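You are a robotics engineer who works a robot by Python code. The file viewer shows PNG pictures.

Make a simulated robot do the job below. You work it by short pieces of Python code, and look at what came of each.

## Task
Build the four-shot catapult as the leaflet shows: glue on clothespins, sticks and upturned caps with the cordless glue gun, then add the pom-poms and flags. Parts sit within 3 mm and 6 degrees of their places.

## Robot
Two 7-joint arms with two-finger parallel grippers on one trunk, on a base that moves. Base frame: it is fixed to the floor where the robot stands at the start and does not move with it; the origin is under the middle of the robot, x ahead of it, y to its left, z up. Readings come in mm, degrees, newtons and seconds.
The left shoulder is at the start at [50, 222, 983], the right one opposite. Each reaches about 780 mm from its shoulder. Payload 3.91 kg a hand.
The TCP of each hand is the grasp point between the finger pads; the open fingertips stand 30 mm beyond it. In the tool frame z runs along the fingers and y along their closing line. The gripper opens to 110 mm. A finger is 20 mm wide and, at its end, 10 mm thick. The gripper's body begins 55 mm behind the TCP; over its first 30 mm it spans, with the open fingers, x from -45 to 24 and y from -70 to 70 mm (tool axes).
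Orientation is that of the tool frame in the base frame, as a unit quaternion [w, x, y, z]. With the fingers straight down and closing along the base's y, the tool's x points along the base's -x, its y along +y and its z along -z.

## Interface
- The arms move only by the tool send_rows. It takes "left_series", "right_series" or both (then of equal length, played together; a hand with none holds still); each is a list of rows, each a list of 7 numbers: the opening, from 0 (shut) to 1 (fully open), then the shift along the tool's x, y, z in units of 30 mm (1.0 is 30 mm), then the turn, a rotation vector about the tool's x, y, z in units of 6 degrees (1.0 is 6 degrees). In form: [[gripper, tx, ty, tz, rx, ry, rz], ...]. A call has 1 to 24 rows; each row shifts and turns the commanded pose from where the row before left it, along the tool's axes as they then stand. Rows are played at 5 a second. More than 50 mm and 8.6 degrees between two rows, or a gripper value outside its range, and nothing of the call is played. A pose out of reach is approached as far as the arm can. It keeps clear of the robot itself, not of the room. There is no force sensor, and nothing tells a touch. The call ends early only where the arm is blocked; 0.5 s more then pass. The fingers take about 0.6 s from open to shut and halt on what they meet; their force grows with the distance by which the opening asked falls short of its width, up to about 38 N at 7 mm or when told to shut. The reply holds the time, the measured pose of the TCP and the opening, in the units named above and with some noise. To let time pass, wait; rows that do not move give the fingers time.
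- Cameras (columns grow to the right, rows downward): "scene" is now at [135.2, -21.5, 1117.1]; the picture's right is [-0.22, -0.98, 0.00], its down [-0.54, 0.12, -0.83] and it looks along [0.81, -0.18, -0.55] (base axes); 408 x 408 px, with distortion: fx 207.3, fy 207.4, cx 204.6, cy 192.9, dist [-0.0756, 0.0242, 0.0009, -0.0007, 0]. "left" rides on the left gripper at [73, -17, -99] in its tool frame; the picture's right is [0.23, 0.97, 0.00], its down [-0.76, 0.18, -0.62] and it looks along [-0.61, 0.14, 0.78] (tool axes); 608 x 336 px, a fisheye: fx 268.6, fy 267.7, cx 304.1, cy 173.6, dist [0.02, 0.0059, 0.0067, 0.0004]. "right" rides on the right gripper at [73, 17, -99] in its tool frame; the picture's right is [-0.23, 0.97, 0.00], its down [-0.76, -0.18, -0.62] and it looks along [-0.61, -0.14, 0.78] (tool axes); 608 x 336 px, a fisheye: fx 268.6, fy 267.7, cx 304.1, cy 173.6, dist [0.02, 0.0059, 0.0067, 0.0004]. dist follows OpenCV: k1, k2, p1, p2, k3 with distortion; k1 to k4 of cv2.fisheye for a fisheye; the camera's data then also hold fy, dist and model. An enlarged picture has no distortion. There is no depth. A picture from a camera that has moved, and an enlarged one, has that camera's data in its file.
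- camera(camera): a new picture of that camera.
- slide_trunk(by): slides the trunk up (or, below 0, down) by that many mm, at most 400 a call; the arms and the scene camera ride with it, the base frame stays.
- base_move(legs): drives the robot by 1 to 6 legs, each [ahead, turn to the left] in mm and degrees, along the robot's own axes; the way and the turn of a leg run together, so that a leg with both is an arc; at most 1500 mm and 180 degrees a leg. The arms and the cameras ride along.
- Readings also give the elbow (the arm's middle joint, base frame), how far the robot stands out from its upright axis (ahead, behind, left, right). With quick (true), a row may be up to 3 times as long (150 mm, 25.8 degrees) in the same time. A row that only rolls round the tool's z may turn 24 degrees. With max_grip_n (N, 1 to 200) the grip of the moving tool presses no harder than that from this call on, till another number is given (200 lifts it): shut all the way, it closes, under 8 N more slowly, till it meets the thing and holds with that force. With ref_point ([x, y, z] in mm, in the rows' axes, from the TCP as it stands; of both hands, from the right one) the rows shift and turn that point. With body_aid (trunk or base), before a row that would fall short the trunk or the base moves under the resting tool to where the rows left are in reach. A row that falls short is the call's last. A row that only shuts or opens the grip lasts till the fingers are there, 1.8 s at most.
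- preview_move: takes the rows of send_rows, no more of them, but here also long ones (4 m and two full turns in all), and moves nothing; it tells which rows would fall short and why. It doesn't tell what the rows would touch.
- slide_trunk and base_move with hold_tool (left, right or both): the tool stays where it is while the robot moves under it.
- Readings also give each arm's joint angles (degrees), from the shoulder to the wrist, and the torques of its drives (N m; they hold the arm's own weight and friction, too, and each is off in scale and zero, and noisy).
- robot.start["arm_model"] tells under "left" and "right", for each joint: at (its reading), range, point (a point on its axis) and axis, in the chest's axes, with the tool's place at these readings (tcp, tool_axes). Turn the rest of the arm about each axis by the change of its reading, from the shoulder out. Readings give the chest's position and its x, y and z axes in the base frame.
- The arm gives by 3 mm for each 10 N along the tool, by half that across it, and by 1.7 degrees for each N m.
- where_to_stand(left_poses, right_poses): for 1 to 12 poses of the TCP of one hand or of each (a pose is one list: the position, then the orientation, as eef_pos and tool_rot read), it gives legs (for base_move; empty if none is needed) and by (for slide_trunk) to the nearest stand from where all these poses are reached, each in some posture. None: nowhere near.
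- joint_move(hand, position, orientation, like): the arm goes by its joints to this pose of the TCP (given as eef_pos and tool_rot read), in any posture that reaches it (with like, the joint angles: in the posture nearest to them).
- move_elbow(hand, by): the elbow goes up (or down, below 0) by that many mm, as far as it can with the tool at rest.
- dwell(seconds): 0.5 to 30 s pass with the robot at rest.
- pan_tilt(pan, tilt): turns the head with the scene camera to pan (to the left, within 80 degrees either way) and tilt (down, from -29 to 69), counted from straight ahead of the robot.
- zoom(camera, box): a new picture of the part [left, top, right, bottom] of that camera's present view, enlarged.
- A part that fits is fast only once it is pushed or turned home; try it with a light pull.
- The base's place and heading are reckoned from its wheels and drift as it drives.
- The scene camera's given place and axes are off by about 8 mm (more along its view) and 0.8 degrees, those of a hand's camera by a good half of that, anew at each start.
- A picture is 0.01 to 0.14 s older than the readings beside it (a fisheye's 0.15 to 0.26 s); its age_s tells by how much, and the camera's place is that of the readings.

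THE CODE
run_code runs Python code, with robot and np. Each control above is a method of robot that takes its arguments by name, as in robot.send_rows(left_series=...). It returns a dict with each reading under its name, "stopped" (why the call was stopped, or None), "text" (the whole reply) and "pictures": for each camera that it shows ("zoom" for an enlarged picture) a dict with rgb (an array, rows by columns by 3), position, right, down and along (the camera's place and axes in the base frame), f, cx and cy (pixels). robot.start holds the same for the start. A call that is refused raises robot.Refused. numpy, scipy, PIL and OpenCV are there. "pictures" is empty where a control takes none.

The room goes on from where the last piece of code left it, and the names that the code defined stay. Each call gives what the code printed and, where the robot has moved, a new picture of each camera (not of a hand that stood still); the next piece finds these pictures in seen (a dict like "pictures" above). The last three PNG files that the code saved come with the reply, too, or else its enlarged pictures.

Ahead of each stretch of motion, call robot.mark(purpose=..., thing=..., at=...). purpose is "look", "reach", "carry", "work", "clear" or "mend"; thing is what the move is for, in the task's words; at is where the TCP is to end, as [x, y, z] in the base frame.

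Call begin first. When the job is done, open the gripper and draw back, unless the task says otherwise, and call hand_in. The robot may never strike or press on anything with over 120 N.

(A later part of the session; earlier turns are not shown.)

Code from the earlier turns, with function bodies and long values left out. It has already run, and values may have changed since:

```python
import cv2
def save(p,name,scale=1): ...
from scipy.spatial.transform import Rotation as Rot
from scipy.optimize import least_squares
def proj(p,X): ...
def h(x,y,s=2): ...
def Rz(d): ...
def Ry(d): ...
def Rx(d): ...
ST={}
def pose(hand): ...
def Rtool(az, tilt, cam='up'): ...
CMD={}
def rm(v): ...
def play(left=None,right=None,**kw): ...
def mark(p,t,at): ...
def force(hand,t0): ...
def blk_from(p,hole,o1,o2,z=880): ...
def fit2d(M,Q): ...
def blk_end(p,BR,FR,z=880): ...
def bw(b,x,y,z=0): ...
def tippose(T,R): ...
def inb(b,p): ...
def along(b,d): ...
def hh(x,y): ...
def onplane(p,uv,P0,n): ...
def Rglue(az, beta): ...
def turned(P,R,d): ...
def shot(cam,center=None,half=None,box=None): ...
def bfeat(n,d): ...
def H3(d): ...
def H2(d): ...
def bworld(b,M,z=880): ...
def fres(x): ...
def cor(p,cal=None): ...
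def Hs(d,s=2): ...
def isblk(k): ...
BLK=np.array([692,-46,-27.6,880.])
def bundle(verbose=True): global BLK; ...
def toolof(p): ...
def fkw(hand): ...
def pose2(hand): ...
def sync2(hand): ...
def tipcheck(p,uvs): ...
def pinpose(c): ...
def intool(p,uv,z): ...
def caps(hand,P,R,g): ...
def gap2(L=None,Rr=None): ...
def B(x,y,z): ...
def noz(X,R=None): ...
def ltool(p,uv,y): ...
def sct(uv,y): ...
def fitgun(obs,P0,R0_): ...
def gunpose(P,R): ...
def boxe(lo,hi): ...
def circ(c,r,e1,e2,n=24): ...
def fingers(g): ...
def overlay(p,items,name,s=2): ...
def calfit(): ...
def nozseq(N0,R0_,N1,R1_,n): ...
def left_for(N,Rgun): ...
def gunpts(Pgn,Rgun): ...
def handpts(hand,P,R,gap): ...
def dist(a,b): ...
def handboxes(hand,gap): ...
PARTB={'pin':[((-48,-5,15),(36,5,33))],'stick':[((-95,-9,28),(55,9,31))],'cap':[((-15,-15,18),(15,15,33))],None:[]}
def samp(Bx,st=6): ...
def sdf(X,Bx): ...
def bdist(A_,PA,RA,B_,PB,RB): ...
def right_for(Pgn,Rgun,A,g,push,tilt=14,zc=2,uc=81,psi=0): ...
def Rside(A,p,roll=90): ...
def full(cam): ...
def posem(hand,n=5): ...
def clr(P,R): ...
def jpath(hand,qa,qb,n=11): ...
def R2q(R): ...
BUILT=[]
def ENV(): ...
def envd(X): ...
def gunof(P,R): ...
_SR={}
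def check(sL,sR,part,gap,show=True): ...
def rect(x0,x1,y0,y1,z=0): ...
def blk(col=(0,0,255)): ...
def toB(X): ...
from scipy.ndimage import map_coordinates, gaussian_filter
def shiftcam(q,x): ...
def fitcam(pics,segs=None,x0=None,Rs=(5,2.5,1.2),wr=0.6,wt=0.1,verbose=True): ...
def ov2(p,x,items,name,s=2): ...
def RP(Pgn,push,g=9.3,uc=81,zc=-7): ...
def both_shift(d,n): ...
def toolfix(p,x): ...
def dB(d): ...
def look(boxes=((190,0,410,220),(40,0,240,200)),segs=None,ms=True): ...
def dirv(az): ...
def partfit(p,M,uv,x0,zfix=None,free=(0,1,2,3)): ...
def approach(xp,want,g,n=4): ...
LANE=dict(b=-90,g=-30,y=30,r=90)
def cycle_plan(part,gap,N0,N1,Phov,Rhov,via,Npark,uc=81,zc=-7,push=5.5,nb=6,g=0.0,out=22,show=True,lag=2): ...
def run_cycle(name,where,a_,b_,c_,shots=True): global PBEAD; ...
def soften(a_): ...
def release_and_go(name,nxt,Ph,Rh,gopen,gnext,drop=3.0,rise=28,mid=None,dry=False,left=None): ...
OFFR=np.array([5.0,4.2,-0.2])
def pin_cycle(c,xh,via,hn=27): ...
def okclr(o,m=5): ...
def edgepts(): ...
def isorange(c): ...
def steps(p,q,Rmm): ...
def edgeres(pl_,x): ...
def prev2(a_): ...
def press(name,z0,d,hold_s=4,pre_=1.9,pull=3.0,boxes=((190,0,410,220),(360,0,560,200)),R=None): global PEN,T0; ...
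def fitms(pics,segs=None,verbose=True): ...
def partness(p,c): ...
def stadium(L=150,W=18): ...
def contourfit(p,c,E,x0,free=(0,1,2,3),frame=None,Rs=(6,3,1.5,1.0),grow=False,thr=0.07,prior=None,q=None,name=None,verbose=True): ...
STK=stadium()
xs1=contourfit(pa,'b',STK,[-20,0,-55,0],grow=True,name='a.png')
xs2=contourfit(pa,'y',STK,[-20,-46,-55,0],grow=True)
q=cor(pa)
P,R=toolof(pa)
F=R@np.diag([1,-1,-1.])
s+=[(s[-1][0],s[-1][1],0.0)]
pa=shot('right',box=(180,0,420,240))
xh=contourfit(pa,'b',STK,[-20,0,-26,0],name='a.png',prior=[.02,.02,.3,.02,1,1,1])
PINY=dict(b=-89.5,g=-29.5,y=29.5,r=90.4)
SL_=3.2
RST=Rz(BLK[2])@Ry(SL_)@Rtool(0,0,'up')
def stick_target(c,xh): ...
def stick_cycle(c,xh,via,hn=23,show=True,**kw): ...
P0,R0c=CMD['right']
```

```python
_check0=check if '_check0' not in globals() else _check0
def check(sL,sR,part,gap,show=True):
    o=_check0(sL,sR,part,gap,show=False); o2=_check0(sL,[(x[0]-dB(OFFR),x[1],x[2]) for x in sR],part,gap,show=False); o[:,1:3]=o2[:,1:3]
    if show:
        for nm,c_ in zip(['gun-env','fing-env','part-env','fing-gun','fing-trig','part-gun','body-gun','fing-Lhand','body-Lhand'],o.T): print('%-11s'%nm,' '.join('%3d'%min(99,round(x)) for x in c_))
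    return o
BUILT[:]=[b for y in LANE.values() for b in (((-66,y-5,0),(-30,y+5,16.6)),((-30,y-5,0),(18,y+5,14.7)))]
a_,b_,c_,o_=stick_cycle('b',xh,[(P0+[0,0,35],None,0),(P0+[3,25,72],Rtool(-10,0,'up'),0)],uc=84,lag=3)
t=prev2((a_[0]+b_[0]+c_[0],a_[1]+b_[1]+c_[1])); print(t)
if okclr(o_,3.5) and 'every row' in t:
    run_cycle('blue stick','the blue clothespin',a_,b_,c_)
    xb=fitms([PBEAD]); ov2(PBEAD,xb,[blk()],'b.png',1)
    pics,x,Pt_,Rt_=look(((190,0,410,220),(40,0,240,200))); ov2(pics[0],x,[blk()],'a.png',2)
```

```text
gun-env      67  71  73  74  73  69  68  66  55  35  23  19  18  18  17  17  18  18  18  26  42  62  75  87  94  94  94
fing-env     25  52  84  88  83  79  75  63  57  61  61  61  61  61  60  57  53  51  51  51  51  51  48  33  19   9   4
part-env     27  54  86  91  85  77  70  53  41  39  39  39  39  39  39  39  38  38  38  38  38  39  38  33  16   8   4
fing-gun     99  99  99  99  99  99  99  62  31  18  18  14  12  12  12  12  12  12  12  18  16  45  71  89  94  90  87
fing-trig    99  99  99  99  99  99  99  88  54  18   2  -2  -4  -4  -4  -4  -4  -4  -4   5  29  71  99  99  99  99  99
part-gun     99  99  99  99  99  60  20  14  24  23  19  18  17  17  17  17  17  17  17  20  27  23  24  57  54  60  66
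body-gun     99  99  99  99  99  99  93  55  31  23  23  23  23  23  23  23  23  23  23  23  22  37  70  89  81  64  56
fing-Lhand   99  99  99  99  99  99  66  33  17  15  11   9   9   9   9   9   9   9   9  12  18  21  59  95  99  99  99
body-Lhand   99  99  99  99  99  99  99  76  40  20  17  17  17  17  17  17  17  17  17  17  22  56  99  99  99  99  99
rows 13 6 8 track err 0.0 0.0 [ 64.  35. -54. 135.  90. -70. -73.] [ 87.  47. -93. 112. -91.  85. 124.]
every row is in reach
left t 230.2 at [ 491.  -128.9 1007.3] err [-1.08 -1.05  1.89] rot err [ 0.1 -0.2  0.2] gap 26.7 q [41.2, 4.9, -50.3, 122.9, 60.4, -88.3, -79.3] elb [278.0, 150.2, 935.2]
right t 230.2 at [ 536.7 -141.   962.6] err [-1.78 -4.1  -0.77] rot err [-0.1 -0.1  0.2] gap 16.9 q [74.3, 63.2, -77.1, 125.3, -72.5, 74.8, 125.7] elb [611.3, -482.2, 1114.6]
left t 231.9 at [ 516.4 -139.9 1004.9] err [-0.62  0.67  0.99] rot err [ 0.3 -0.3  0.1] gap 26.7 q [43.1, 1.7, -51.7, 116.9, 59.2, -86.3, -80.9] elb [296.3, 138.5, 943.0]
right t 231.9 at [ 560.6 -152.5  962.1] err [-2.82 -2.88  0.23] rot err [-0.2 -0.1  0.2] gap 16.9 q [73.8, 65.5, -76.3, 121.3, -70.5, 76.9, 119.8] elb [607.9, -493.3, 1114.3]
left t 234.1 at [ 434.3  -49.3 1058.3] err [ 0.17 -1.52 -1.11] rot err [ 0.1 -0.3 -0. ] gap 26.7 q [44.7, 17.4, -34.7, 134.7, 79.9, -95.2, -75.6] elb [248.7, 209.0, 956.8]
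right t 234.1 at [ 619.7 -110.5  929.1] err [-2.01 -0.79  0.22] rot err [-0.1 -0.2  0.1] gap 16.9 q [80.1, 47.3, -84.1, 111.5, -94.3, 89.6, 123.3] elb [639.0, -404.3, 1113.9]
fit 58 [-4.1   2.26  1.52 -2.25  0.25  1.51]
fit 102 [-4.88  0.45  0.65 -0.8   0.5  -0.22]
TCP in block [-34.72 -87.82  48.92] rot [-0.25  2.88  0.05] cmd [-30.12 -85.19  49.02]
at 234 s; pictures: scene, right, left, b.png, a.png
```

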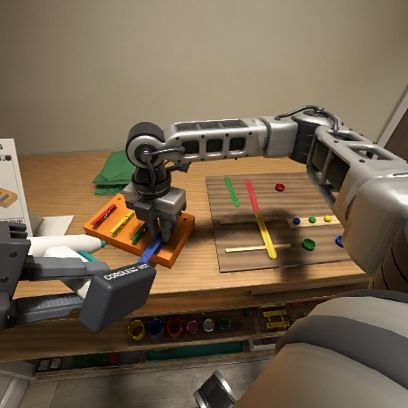

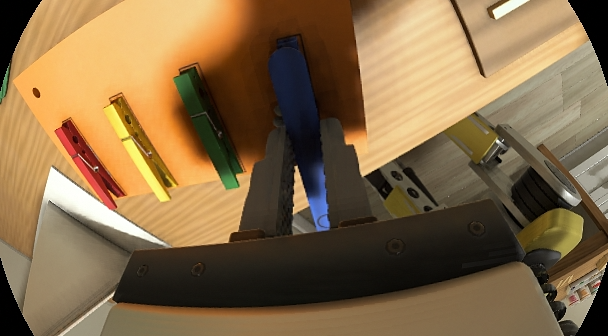

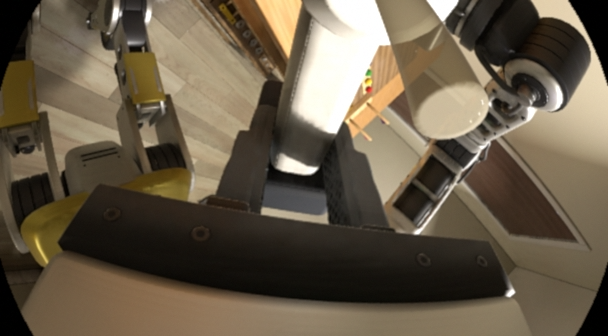

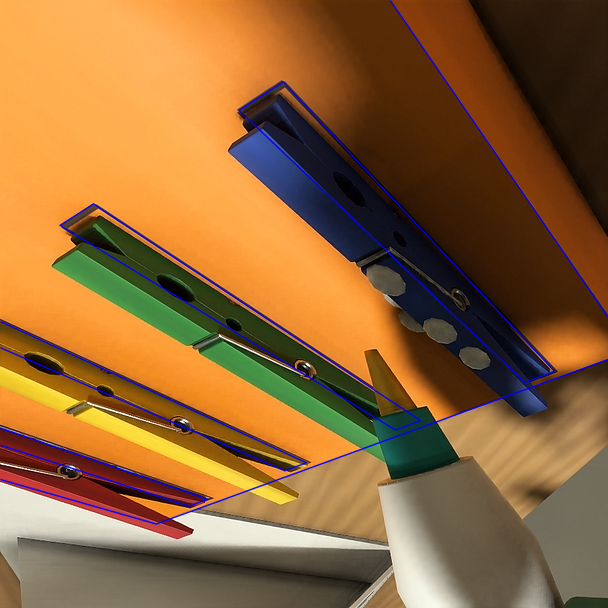

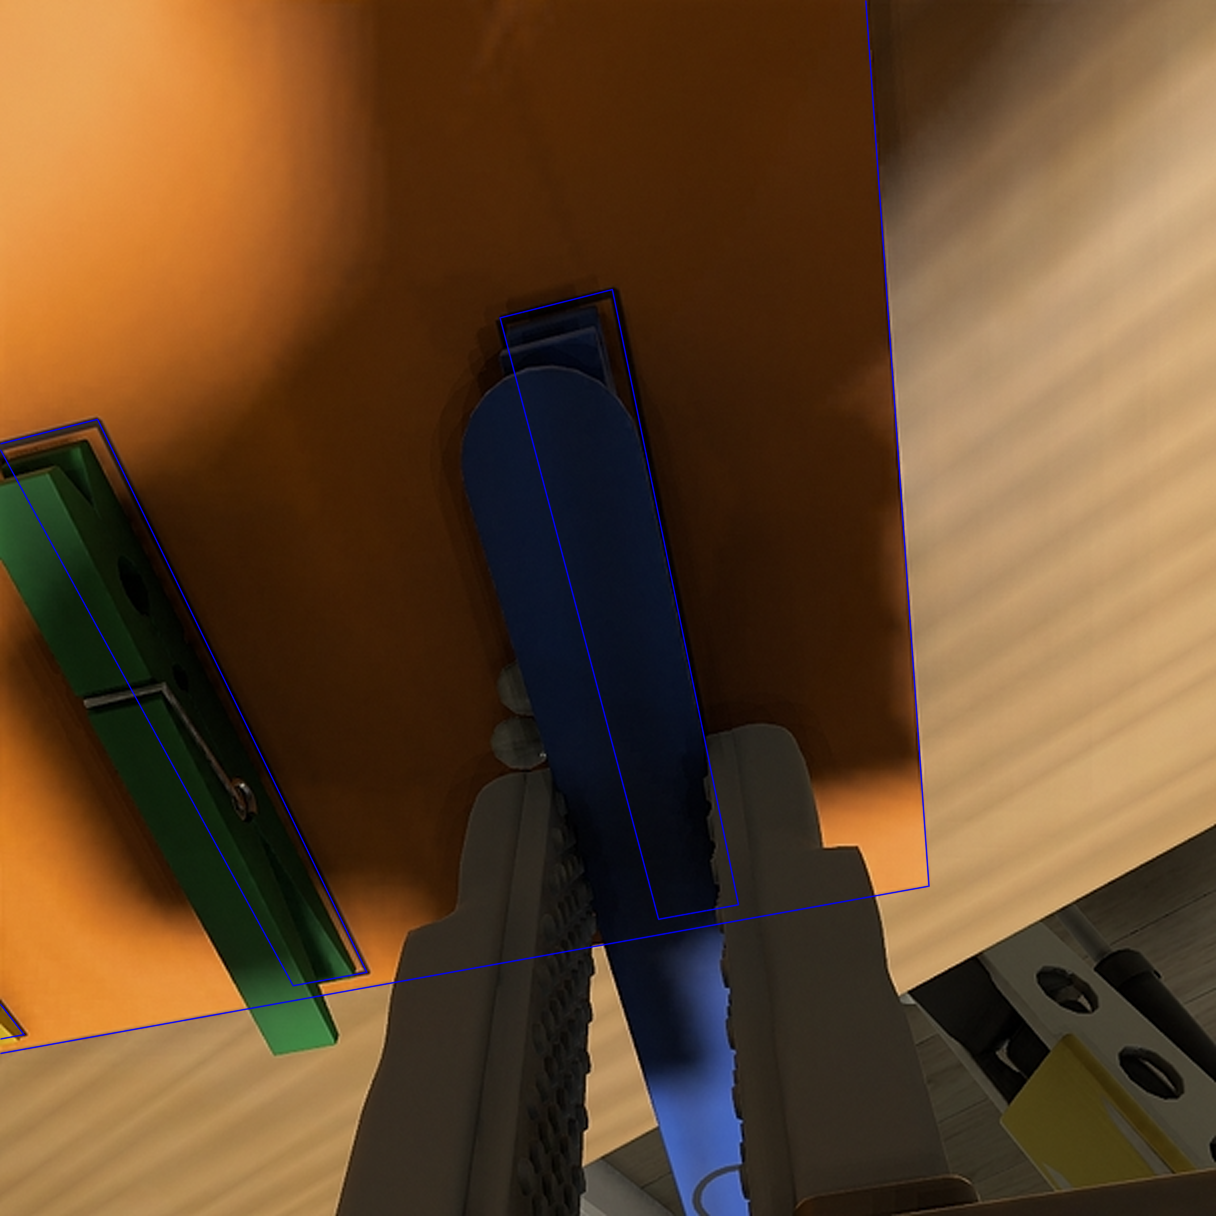

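```python
FB=(B(0,0,0),Rz(BLK[2]))
def inblock(P,R,xh):
    F=R@np.diag([1,-1,-1.]); Rr=Rz(-BLK[2])@F@Rz(xh[3]); e=Rot.from_matrix(Rr).as_euler('ZYX',degrees=True); return np.r_[toB(P+F@np.array(xh[:3])),e]
xh2=contourfit(pics[0],'b',STK,xh[:4],prior=[.02,.02,1,.02,1,1,1],Rs=(2,1),name='a.png')
xb0=inblock(Pt_,Rt_,xh2); print('stick in block',xb0)
pb=shot('scene',B(-57,-90,20),36); xsn=fitcam([pb,shot('scene',B(20,20,0),40)],wr=3,wt=.3)
xb1=contourfit(pb,'b',STK,xb0,free=(2,4),frame=FB,q=shiftcam(cor(pb),xsn),Rs=(2,1),name='b.png')
print('target TCP',toB(stick_target('b',xh2)))
```

```text
contour b n 42 x [-20.9   -0.32 -25.19   0.38   0.     0.     0.  ] mad 0.195 world [ 601.62 -100.37  904.05]
stick in block [-56.85 -88.27  24.81   0.43   2.88  -0.23]
fitcam n [85, 73] x [ 0.09 -0.65  0.27 -0.42 -0.02  0.27] mad 0.124
contour b n 29 x [-56.85 -88.27  25.21   0.43   3.8   -0.23   0.  ] mad 0.323 world [ 596.5  -100.3   905.08]
target TCP [-34.73 -89.43  42.08]
at 234 s; pictures: a.png, b.png
```

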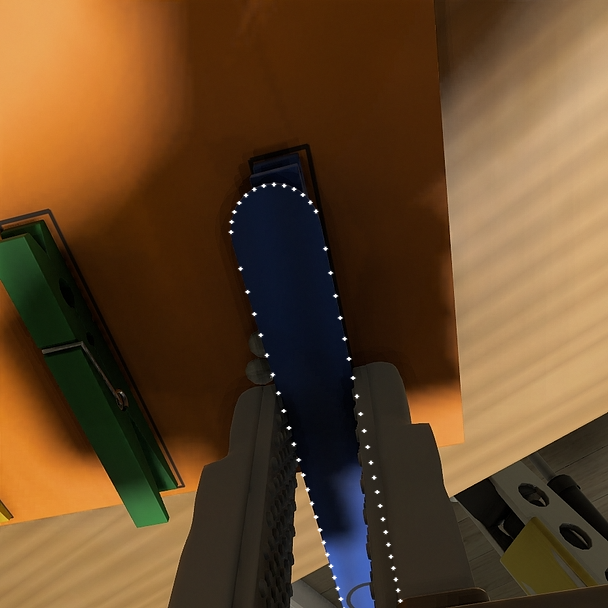

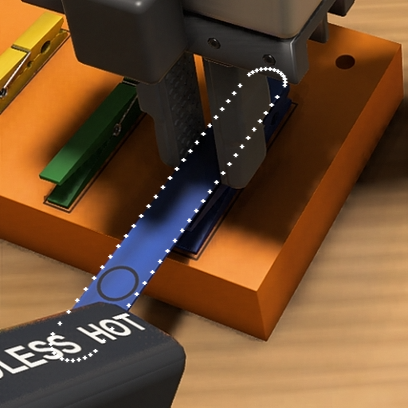

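```python
BXB=((190,0,410,220),(40,0,240,200))
ok=press('blue stick',48.92,[-0.3,-1.7,-6.9],pre_=1.7,pull=2.6,boxes=BXB,R=Rz(-0.25)@CMD['right'][1]); print(ok)
pics,x,Pt_,Rt_=look(BXB); xh3=contourfit(pics[0],'b',STK,xh2[:4],prior=[.02,.02,.2,.02,1,1,1],Rs=(2,1)); print(inblock(Pt_,Rt_,xh3))
pb=shot('scene',B(-57,-90,20),30); save(pb,'b.png',2)
```

```text
right t 235.1 at [ 620.3 -113.2  921.3] err [-0.37 -2.11  1.02] rot err [-0.1 -0.2  0.3] gap 16.9 q [79.2, 47.7, -84.4, 111.8, -95.2, 88.8, 123.2] elb [641.8, -406.7, 1112.3]
fit 113 [-5.15  0.96  0.01 -0.87 -0.78  0.07]
TCP in block [-34.35 -90.38  41.55] rot [-0.03  2.55  0.09] cmd [-30.42 -86.89  40.42]
press force [-1.2  -2.74  7.33] short by 1.23
right t 239.9 at [ 620.5 -113.1  921.8] err [-0.17 -2.01 -2.31] rot err [-0.2  0.   0.2] gap 16.9 q [81.6, 47.8, -86.5, 111.9, -93.7, 87.9, 123.4] elb [640.3, -404.0, 1116.3]
fit 114 [-3.77  2.45  0.01 -0.86 -1.18 -0.33]
TCP in block [-34.34 -90.32  41.61] rot [-0.12  2.62  0.06] cmd [-30.42 -86.89  44.25]
pull force [-0.11 -1.74 -2.87] rise 0.06
True
fit 114 [-3.81  2.49  0.03 -0.93 -1.22 -0.34]
TCP in block [-34.36 -90.32  41.6 ] rot [-0.13  2.6   0.06] cmd [-30.42 -86.89  44.25]
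contour b n 42 x [-20.45  -0.55 -23.31   0.39   0.     0.     0.  ] mad 0.134 world [ 599.17 -105.22  899.89]
[-55.84 -90.93  19.25   0.44   2.6   -0.11]
at 240 s; pictures: scene, right, a.png, b.png
```

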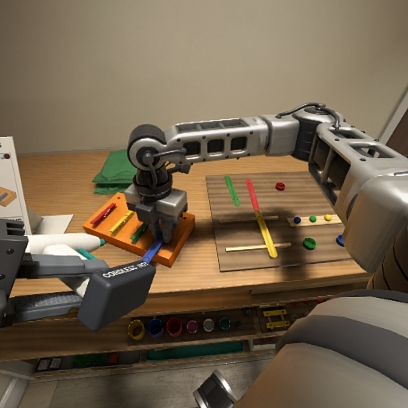

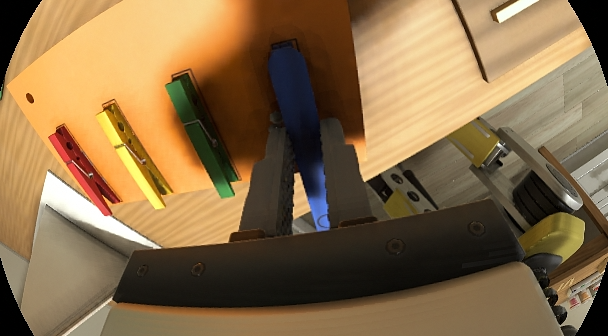

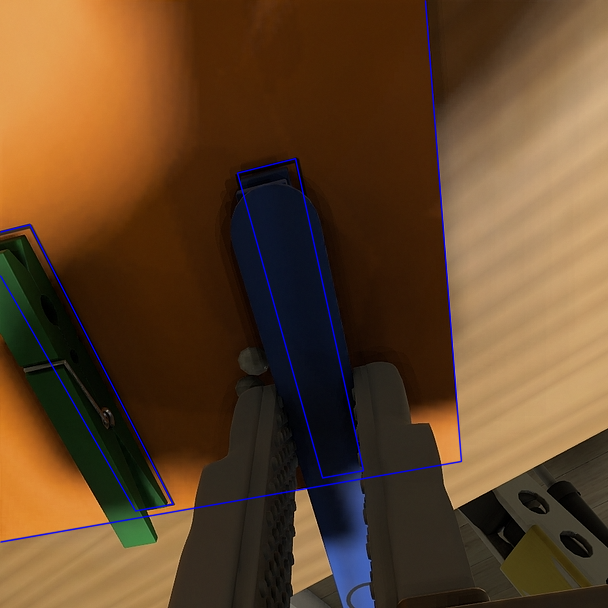

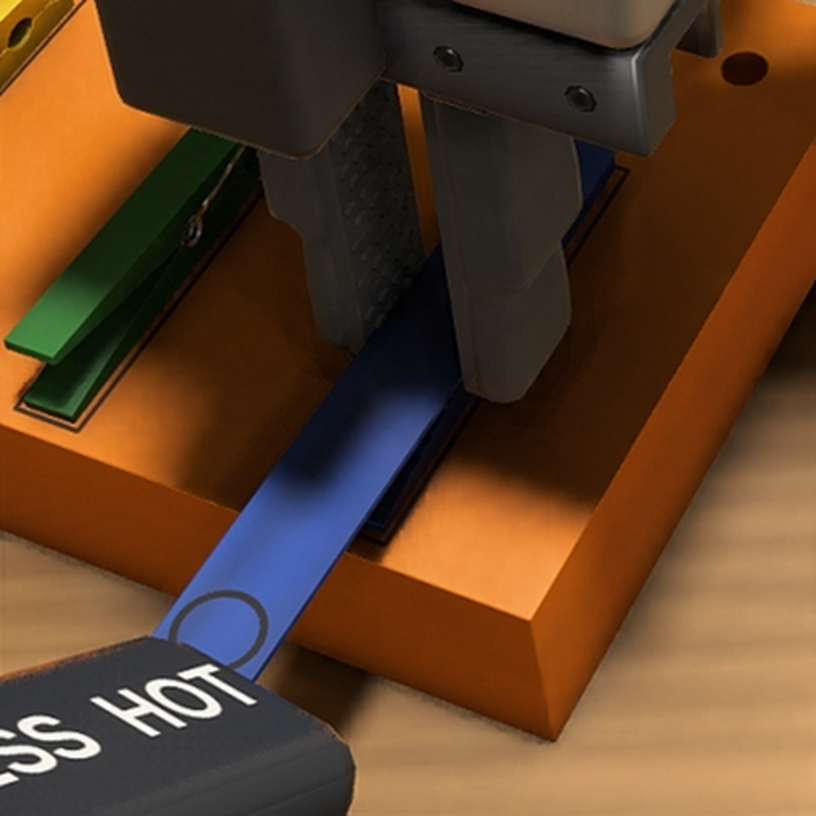

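```python
def add_stick(c): y=LANE[c]; BUILT.extend([((-40,y-9,12),(18,y+9,17.5)),((-90,y-9,15),(-40,y+9,20.2)),((-132,y-9,18),(-90,y+9,22.5))])
add_stick('b')
Ph=np.array([839+1,-316+1,852+28+27]); Rh=Rtool(0,0,'up')
P0,R0c=CMD['right']; Pd=P0+[0,0,-2.6]
mid=[(Pd+[45,-42,45],Rtool(-21,0,'up'),.28),(Ph+[-25,25,32],Rtool(-3,0,'up'),.28)]
_=release_and_go('blue stick','green stick',Ph,Rh,.28,.28,drop=2.6,rise=22,mid=mid)
pb=shot('scene',B(-50,-70,10),36); overlay(pb,[blk()],'b.png',2)
pa=shot('right',box=(180,0,420,240)); xs1=contourfit(pa,'g',STK,[-20,0,-55,0],grow=True,name='a.png')
```

```text
end q [ 86.  66. -94.  75. -90.  82.  42.] 0.0
min clr [ 75.  35.  35. 129. 179. 129. 112. 197. 158.]
11 every row is in reach
right t 240.5 at [ 620.8 -113.1  921. ] err [ 0.13 -2.01 -0.51] rot err [-0.2  0.   0.2] gap 31.0 q [81.4, 47.8, -86.5, 111.8, -93.9, 87.8, 123.2] elb [640.3, -404.0, 1116.3]
right t 243.2 at [ 839.7 -317.   906.4] err [-0.3 -2.  -0.6] rot err [-0.2  0.  -0.1] gap 31.0 q [79.8, 65.1, -85.8, 73.9, -92.9, 84.1, 41.4] elb [609.3, -490.5, 1128.9]
contour g n 78 x [-17.36   0.13 -55.12   2.99   0.     0.     0.05] mad 0.027 world [ 821.36 -317.3   851.44]
at 243 s; pictures: scene, right, b.png, a.png
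```

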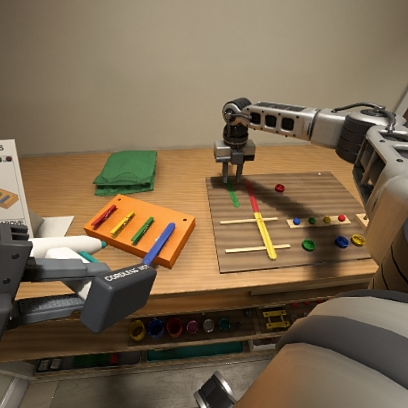

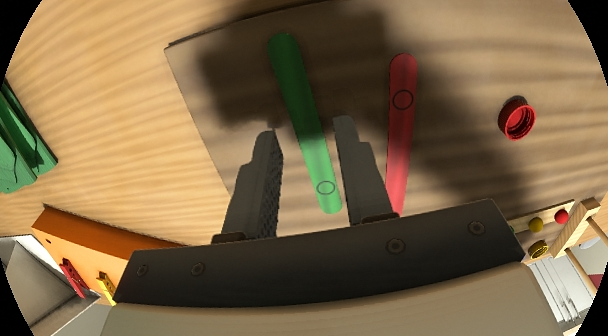

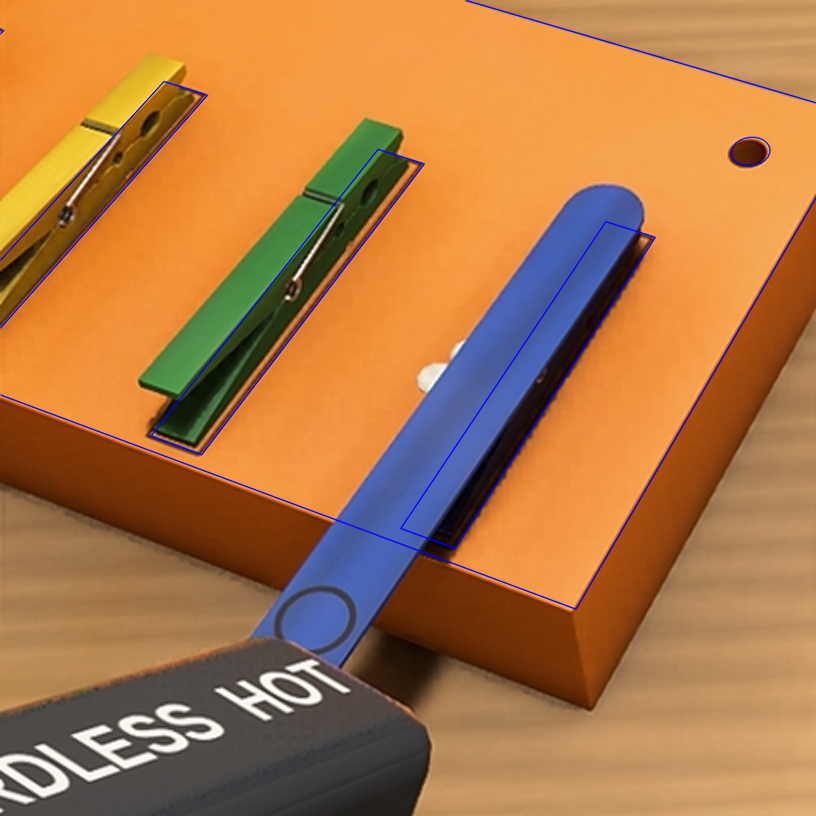

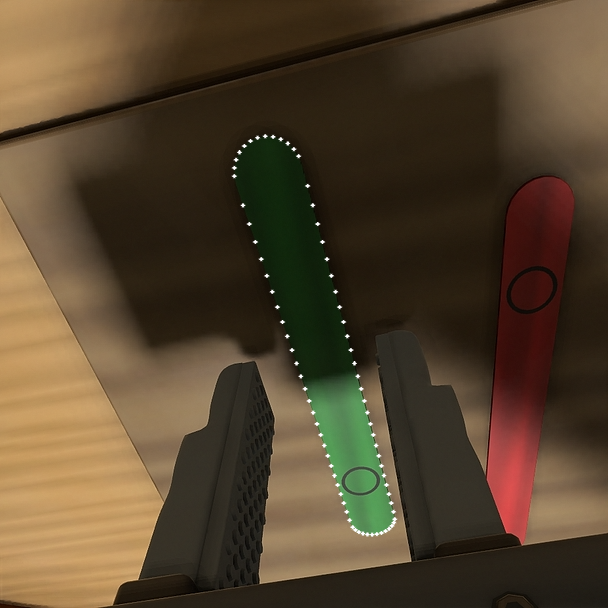

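```python
T0=np.array(ST['right_joint torques'])
s=approach(xs1,[-20,0,-27.8,0],.24,n=5)
mark('reach','green stick',s[-1][0]); r=play(right=s); print(force('right',T0))
pa=shot('right',box=(180,0,420,240)); xh=contourfit(pa,'g',STK,[-20,0,-28,0],name='a.png',prior=[.02,.02,.05,.02,1,1,1],Rs=(3,1.5,1))
pb=shot('scene',pose('right')[0]+[0,0,-25],16); save(pb,'b.png',2)
```

```text
right t 244.6 at [ 841.5 -316.3  879.8] err [-1.11 -2.47  0.12] rot err [-0.2 -0.   0.2] gap 26.8 q [76.9, 63.3, -86.4, 71.0, -93.1, 80.7, 37.1] elb [614.4, -483.5, 1116.6]
[ 0.64  0.6  -1.22]
contour g n 62 x [-21.18   0.02 -27.86  -0.35   0.     0.     0.  ] mad 0.027 world [ 820.18 -315.17  853.72]
at 245 s; pictures: scene, right, a.png, b.png
```

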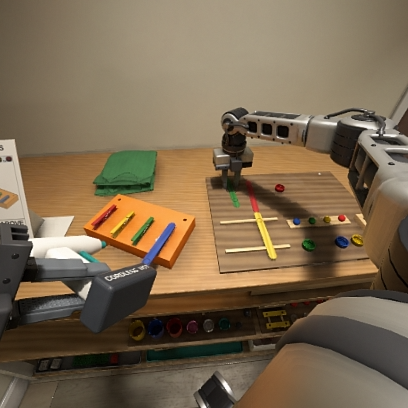

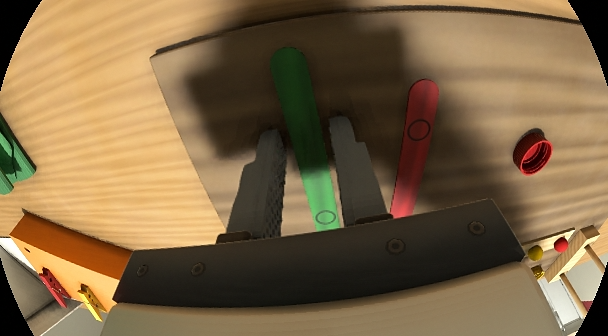

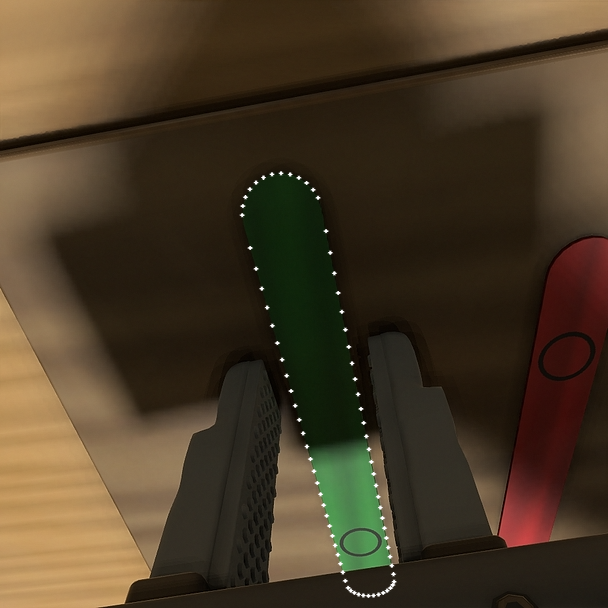

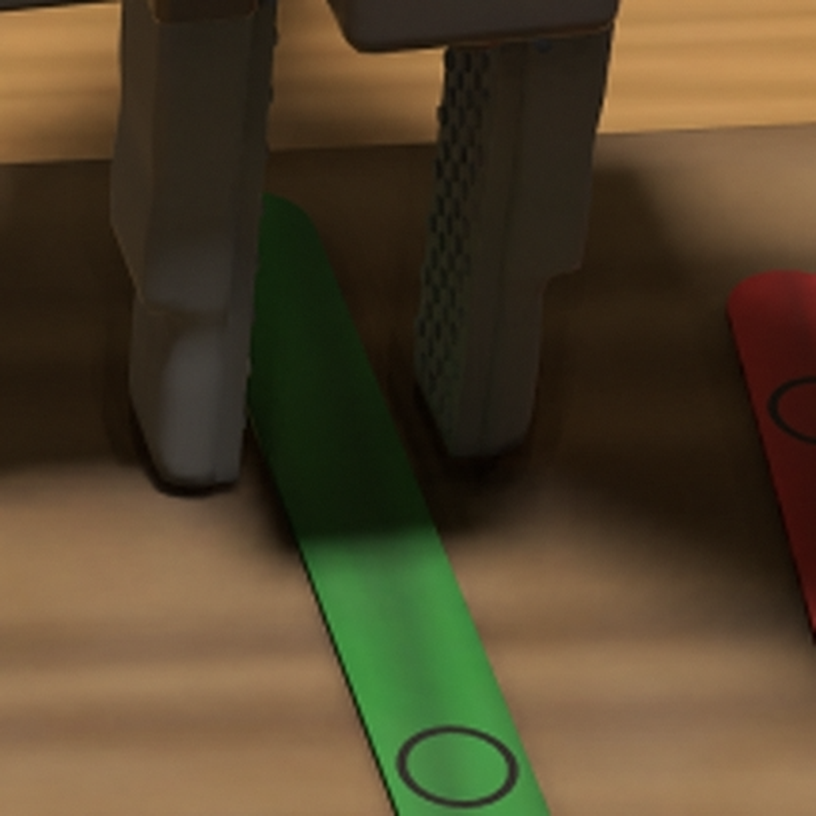

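```python
P0,R0c=CMD['right']
s=[(P0+[0,0,-1.1],R0c,.2),(P0+[0,0,-1.1],R0c,0.0)]
r=play(right=s); print(force('right',T0))
pa=shot('right',box=(180,0,420,240)); xh=contourfit(pa,'g',STK,[-21,0,-27.5,0],name='a.png',prior=[.02,.02,.05,.02,1,1,1],Rs=(3,1.5,1))
```

```text
right t 245.2 at [ 842.6 -316.3  878.9] err [-0.01 -2.47  0.32] rot err [-0.   0.1  0.1] gap 16.8 q [76.6, 63.5, -86.3, 71.0, -92.9, 80.3, 36.9] elb [611.6, -485.4, 1121.1]
[-1.15  0.67  1.5 ]
contour g n 46 x [-21.21  -0.23 -27.47   0.19   0.     0.     0.  ] mad 0.047 world [ 822.49 -315.98  851.75]
at 245 s; pictures: scene, right, a.png
```

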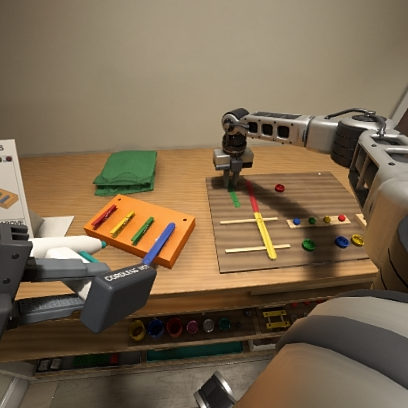

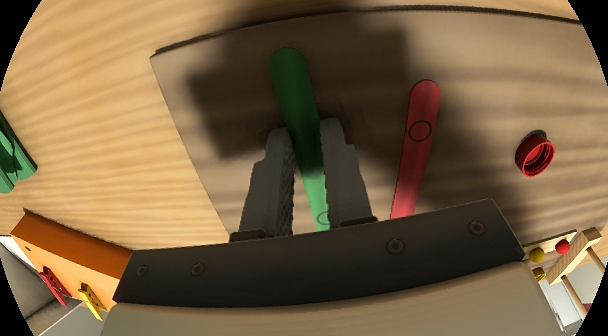

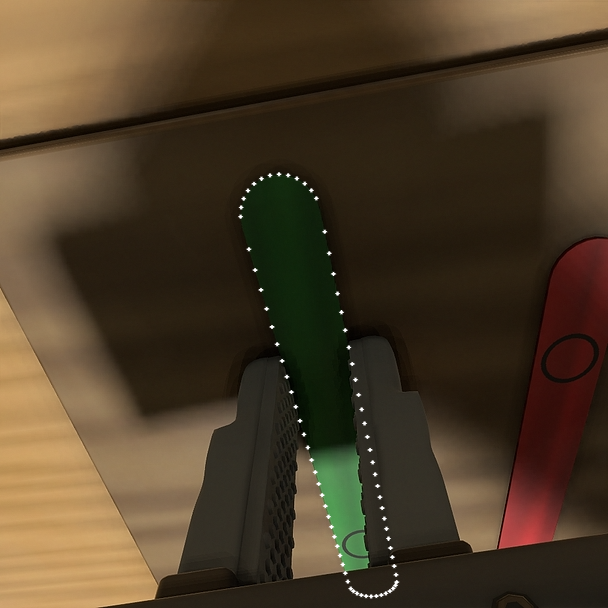

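```python
def run_cycle(name,where,a_,b_,c_,gmin=None):
    global PBEAD
    mark('carry',name,a_[1][-1][0]); r=play(left=a_[0][:-3],right=a_[1][:-3])
    if r['stopped']: return False
    if gmin and ST['right_finger_gap']<gmin: print('PART LOST'); return False
    mark('work','glue on '+where,b_[0][-1][0]); r=play(left=a_[0][-3:]+b_[0][:1]+b_[0],right=a_[1][-3:]+b_[1][:1]+b_[1])
    if r['stopped']: return False
    PBEAD=shot('right',box=(60,0,240,180))
    mark('carry',name,c_[1][-1][0]); r=play(left=c_[0],right=c_[1]); return not r['stopped']
def stick_hover(c,BX):
    global pics,x,Pt_,Rt_,xh2,xb0
    xb=fitms([PBEAD]); ov2(PBEAD,xb,[blk()],'b.png',1)
    pics,x,Pt_,Rt_=look(BX); ov2(pics[0],x,[blk()],'a.png',2)
    xh2=contourfit(pics[0],c,STK,xh[:4],prior=[.02,.02,1,.02,1,1,1],Rs=(2,1)); xb0=inblock(Pt_,Rt_,xh2); print('stick in block',xb0)
    pb=shot('scene',B(-57,LANE[c],20),36); xsn=fitcam([pb,shot('scene',B(20,-20,0),44)],wr=3,wt=.3)
    contourfit(pb,c,STK,xb0,free=(2,4),frame=FB,q=shiftcam(cor(pb),xsn),Rs=(2,1),name='c.png')
P0,R0c=CMD['right']
a_,b_,c_,o_=stick_cycle('g',xh,[(P0+[0,0,30],None,0),(P0+[-60,50,82],Rtool(-10,0,'up'),0)],uc=84,lag=3)
t=prev2((a_[0]+b_[0]+c_[0],a_[1]+b_[1]+c_[1])); print(t)
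if okclr(o_,3.5) and 'every row' in t:
    if run_cycle('green stick','the green clothespin',a_,b_,c_,15): stick_hover('g',((190,0,410,220),(60,0,240,180),(380,0,540,160)))
```

```text
gun-env      75  75  75  75  75  75  75  75  75  78  76  62  38  24  19  18  18  17  17  18  18  18  26  42  62  75  87  94  94  94
fing-env     19  42  68  85  90  70  65  56  50  49  39  31  30  30  30  30  30  30  30  30  31  31  31  31  32  31  26  22  11   5
part-env     19  42  68  76  68  67  65  58  47  35  22  12  11  11  11  11  11  11  10  10   9   9   9   9  13  14  14  17   8   4
fing-gun     99  99  99  99  99  99  99  99  99  89  53  36  17  18  14  12  12  12  12  12  12  12  18  16  45  71  89  94  90  87
fing-trig    99  99  99  99  99  99  99  99  99  99  99  62  23   4  -2  -4  -4  -4  -4  -4  -4  -4   5  29  71  99  99  99  99  99
part-gun     99  99  99  99  99  99  99  99  71  46  25  25  27  22  20  19  19  19  19  19  19  19  22  30  23  24  57  54  60  66
body-gun     99  99  99  99  99  99  99  99  99  99  63  32  23  23  23  23  23  23  23  23  23  23  23  22  37  70  90  82  66  58
fing-Lhand   99  99  99  99  99  99  99  99  99  83  45  19  18  13  11  11  11  11  11  11  11  11  14  20  22  59  95  99  99  99
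body-Lhand   99  99  99  99  99  99  99  99  99  99  86  46  22  17  17  17  17  17  17  17  17  17  17  22  56  99  99  99  99  99
rows 16 6 8 track err 0.0 0.0 [ 62.  40. -51. 127.  97. -72. -87.] [ 91.  37. -98.  97. -87.  81. 119.]
every row is in reach
left t 248.4 at [ 510.8  -68.  1016.6] err [0.15 0.31 0.59] rot err [ 0.1 -0.3 -0. ] gap 26.7 q [44.7, 11.4, -43.3, 118.5, 70.6, -88.0, -86.6] elb [272.7, 186.2, 949.5]
right t 248.4 at [563.5 -87.7 963.3] err [-2.24 -4.25 -0.07] rot err [ 0.2 -0.2  0.2] gap 16.8 q [80.0, 52.4, -82.3, 112.9, -71.4, 74.3, 124.2] elb [636.4, -430.5, 1117.0]
left t 250.7 at [ 544.3  -86.4 1006.4] err [0.02 0.72 2.49] rot err [0.4 0.  0.3] gap 26.7 q [46.4, 6.9, -46.7, 110.8, 67.4, -85.1, -88.8] elb [291.7, 165.1, 958.8]
right t 250.7 at [590.5 -98.4 961. ] err [-0.18 -2.23 -0.87] rot err [0. 0. 0.] gap 16.8 q [79.5, 54.5, -81.6, 109.3, -69.9, 76.3, 119.0] elb [630.7, -439.8, 1120.0]
left t 252.8 at [ 461.7    6.2 1061.6] err [0.31 0.53 2.19] rot err [ 0.1 -0.1  0. ] gap 26.7 q [45.0, 21.4, -28.8, 125.7, 85.4, -96.1, -86.9] elb [238.1, 225.6, 968.5]
right t 252.8 at [649.6 -58.8 930.6] err [-0.06 -2.05 -0.41] rot err [-0.1 -0.1  0.3] gap 16.8 q [85.6, 37.4, -90.2, 96.7, -91.0, 86.2, 118.5] elb [647.7, -351.6, 1133.7]
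fit 15 [-8.62  3.9  -1.2  -0.03  0.06 -0.08]
fit 139 [-4.39  0.01  0.43 -0.05  0.72 -0.11]
TCP in block [-33.25 -28.49  51.4 ] rot [-0.11  3.22  0.2 ] cmd [-29.29 -25.32  51.14]
contour g n 42 x [-21.26  -0.51 -27.43   0.47   0.     0.     0.  ] mad 0.106 world [628.91 -48.03 904.34]
stick in block [-56.02 -29.13  25.2    0.67   3.22  -0.08]
fitcam n [69, 119] x [ 0.    0.56  0.27 -0.64 -0.04 -0.01] mad 0.084
contour g n 37 x [-56.02 -29.13  25.22   0.67   3.17  -0.08   0.  ] mad 0.334 world [624.12 -48.   905.09]
at 253 s; pictures: scene, right, left, b.png, a.png, c.png
```

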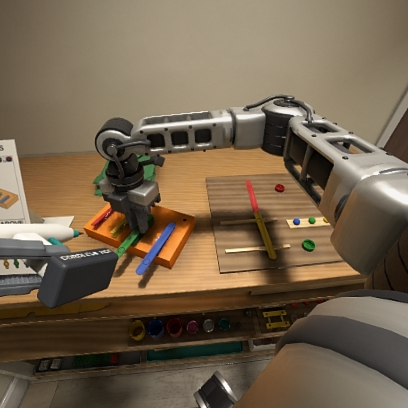

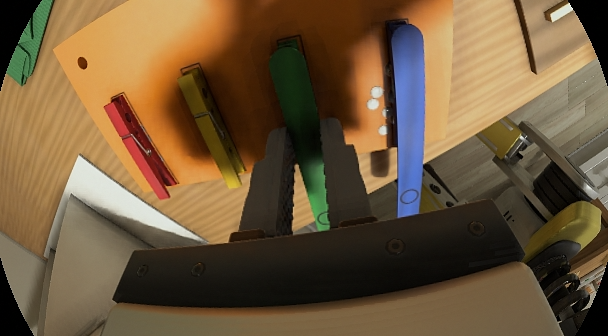

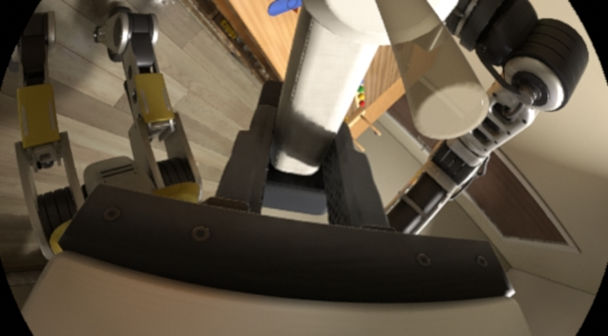

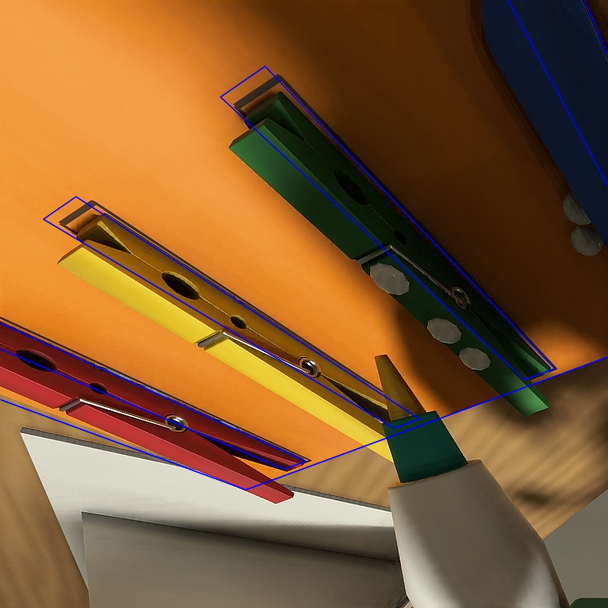

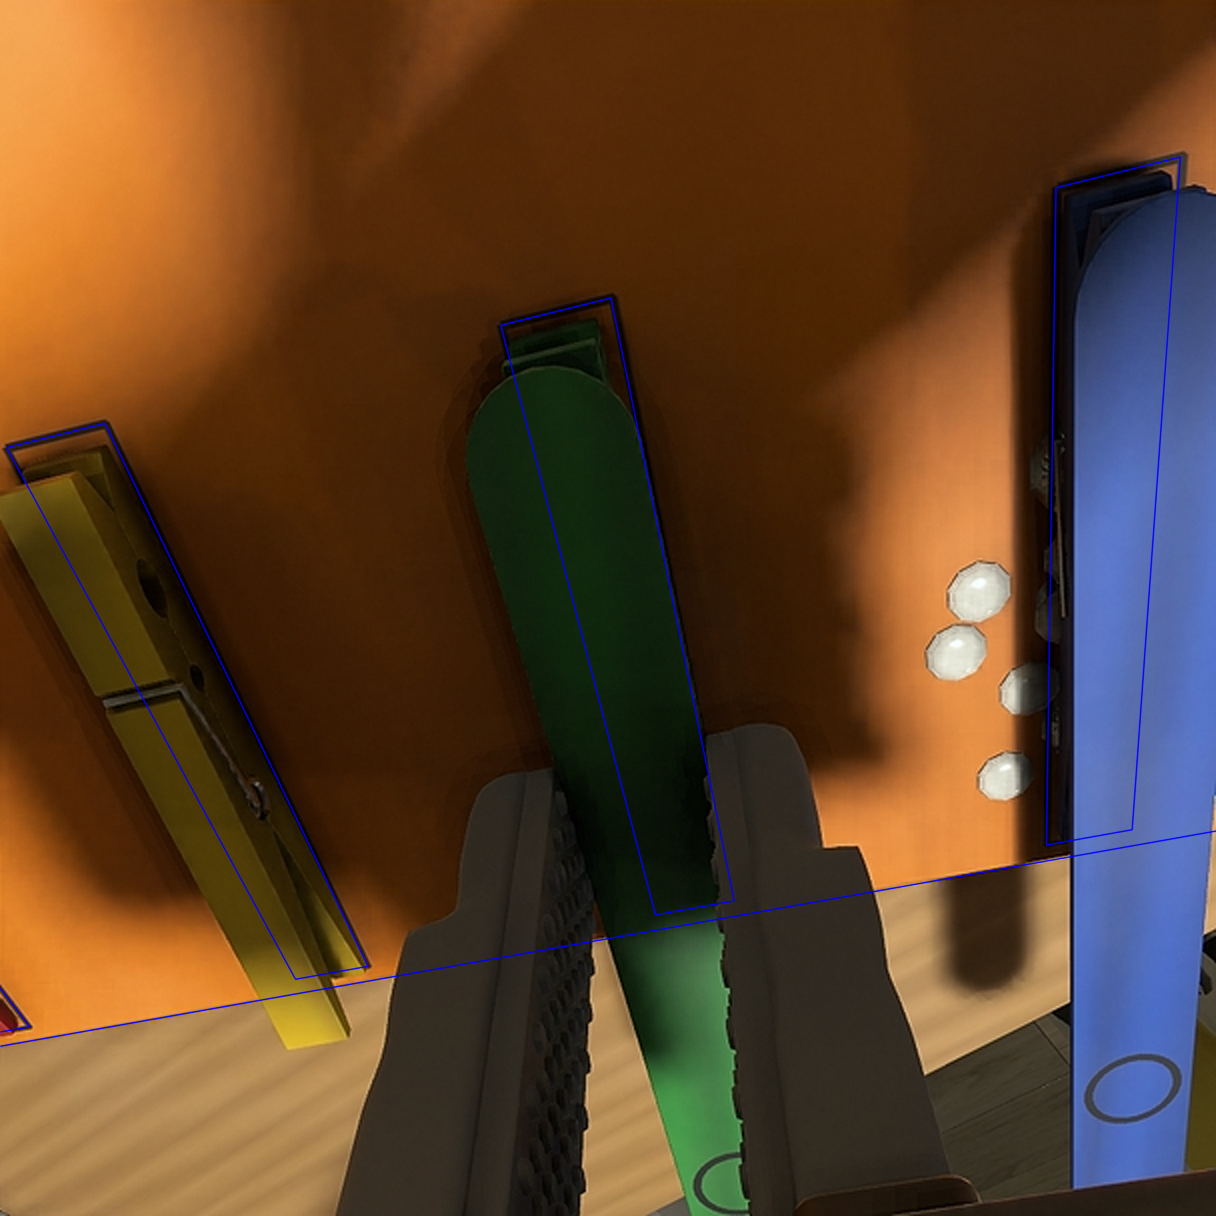

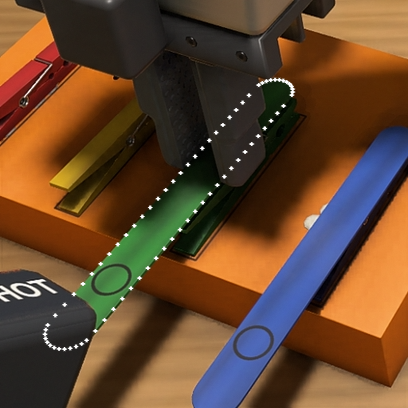

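```python
BXG=((190,0,410,220),(60,0,240,180),(380,0,540,160))
ok=press('green stick',toB(Pt_)[2],[-1.3,-0.5,18.0-25.2],pre_=1.7,pull=2.6,boxes=BXG,R=Rz(-0.5)@CMD['right'][1]); print(ok)
pics,x,Pt_,Rt_=look(BXG); xh3=contourfit(pics[0],'g',STK,xh2[:4],prior=[.02,.02,.5,.02,1,1,1],Rs=(2,1)); print(inblock(Pt_,Rt_,xh3))
```

```text
right t 253.8 at [647.3 -57.8 923.3] err [-0.98 -1.2   1.19] rot err [ 0.2 -0.1  0.2] gap 16.8 q [84.8, 37.5, -90.5, 97.1, -91.8, 85.3, 119.4] elb [648.4, -350.4, 1130.3]
fit 127 [-4.92  2.    1.02 -0.72 -0.22 -0.3 ]
TCP in block [-35.09 -28.87  44.36] rot [ 0.04  3.04 -0.31] cmd [-30.59 -25.82  42.24]
press force [-0.77  0.77  4.13] short by 1.87
right t 258.6 at [646.4 -59.6 924.1] err [-1.88 -3.   -2.48] rot err [-0.1  0.   0.2] gap 16.8 q [84.9, 37.6, -90.5, 97.4, -91.7, 85.5, 119.6] elb [647.5, -350.9, 1132.7]
fit 140 [-4.14  2.3   0.12 -0.17 -0.46 -0.91]
TCP in block [-35.02 -28.82  44.14] rot [ 0.01  3.03 -0.43] cmd [-30.59 -25.82  46.71]
pull force [ 0.21 -0.92 -3.46] rise -0.23
True
fit 143 [-4.13  2.32  0.13 -0.2  -0.46 -0.9 ]
TCP in block [-35.01 -28.81  44.14] rot [ 0.    3.03 -0.43] cmd [-30.59 -25.82  46.71]
contour g n 42 x [-21.26  -0.41 -27.35   0.43   0.     0.     0.  ] mad 0.084 world [626.24 -49.76 897.96]
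[-57.69 -29.05  17.96  -0.     3.03   0.01]
at 259 s; pictures: scene, right, a.png
```

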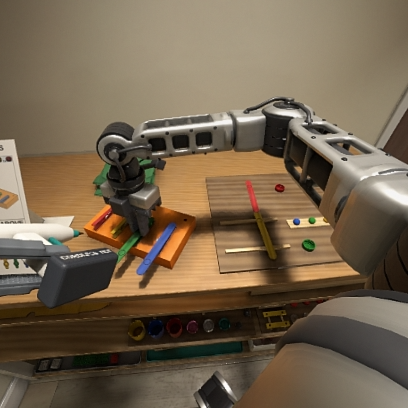

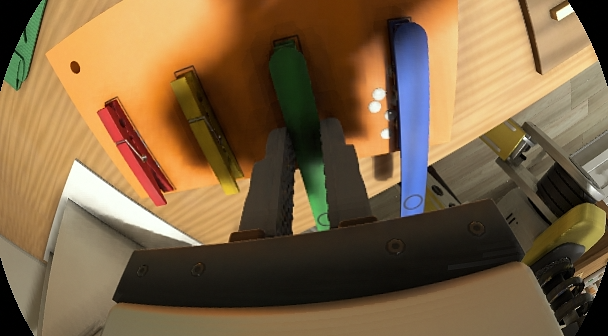

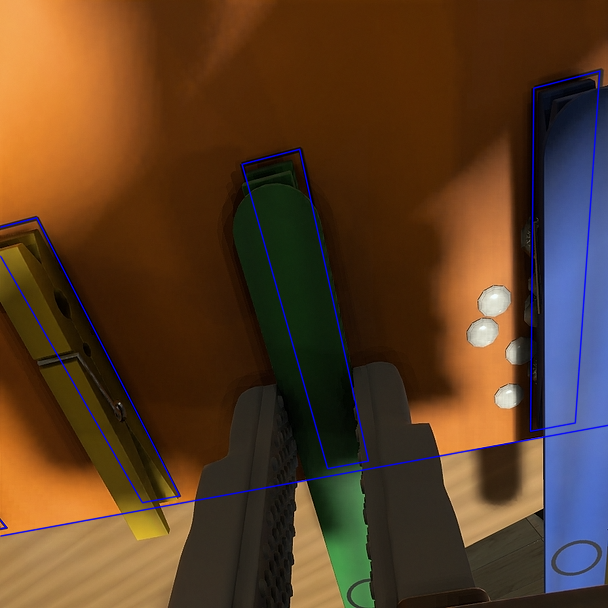

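```python
add_stick('g')
Ph=np.array([617+1,-365+2,860+26+28]); Rh=Rtool(180,0,'up')
P0,R0c=CMD['right']; Pd=P0+[0,0,-2.6]
mid=[(Pd+[12,-62,42],Rtool(10,0,'up'),.28),(np.array([655,-240,962.]),Rtool(85,0,'up'),.28),(Ph+[6,18,24],Rtool(165,0,'up'),.28)]
_=release_and_go('green stick','yellow stick',Ph,Rh,.28,.28,drop=2.6,rise=20,mid=mid)
pb=shot('scene',B(-50,-50,10),40); overlay(pb,[blk()],'b.png',2)
pa=shot('right',box=(180,0,420,240)); xs1=contourfit(pa,'y',STK,[-20,0,-55,0],grow=True,name='a.png')
```

```text
end q [  80.  100.  -93.  133.  -97.   80. -114.] 0.0
min clr [ 75.  28.  28.  87. 139.  87.  75. 163. 123.]
28 every row is in reach
right t 259.3 at [646.5 -57.9 924. ] err [-1.78 -1.3   0.02] rot err [-0.1  0.   0.2] gap 30.7 q [84.9, 37.4, -90.4, 97.0, -91.7, 85.5, 119.4] elb [649.3, -352.3, 1129.4]
right t 265.9 at [ 617.2 -366.   912.2] err [-0.8 -3.  -1.8] rot err [-0.1 -0.1  0. ] gap 30.7 q [82.5, 100.5, -94.7, 132.8, -97.4, 80.3, -114.6] elb [480.1, -614.4, 1157.6]
contour y n 62 x [-18.03  -1.17 -52.12  -0.67   0.     0.     0.13] mad 0.099 world [ 634.8  -362.61  861.12]
at 266 s; pictures: scene, right, b.png, a.png
```

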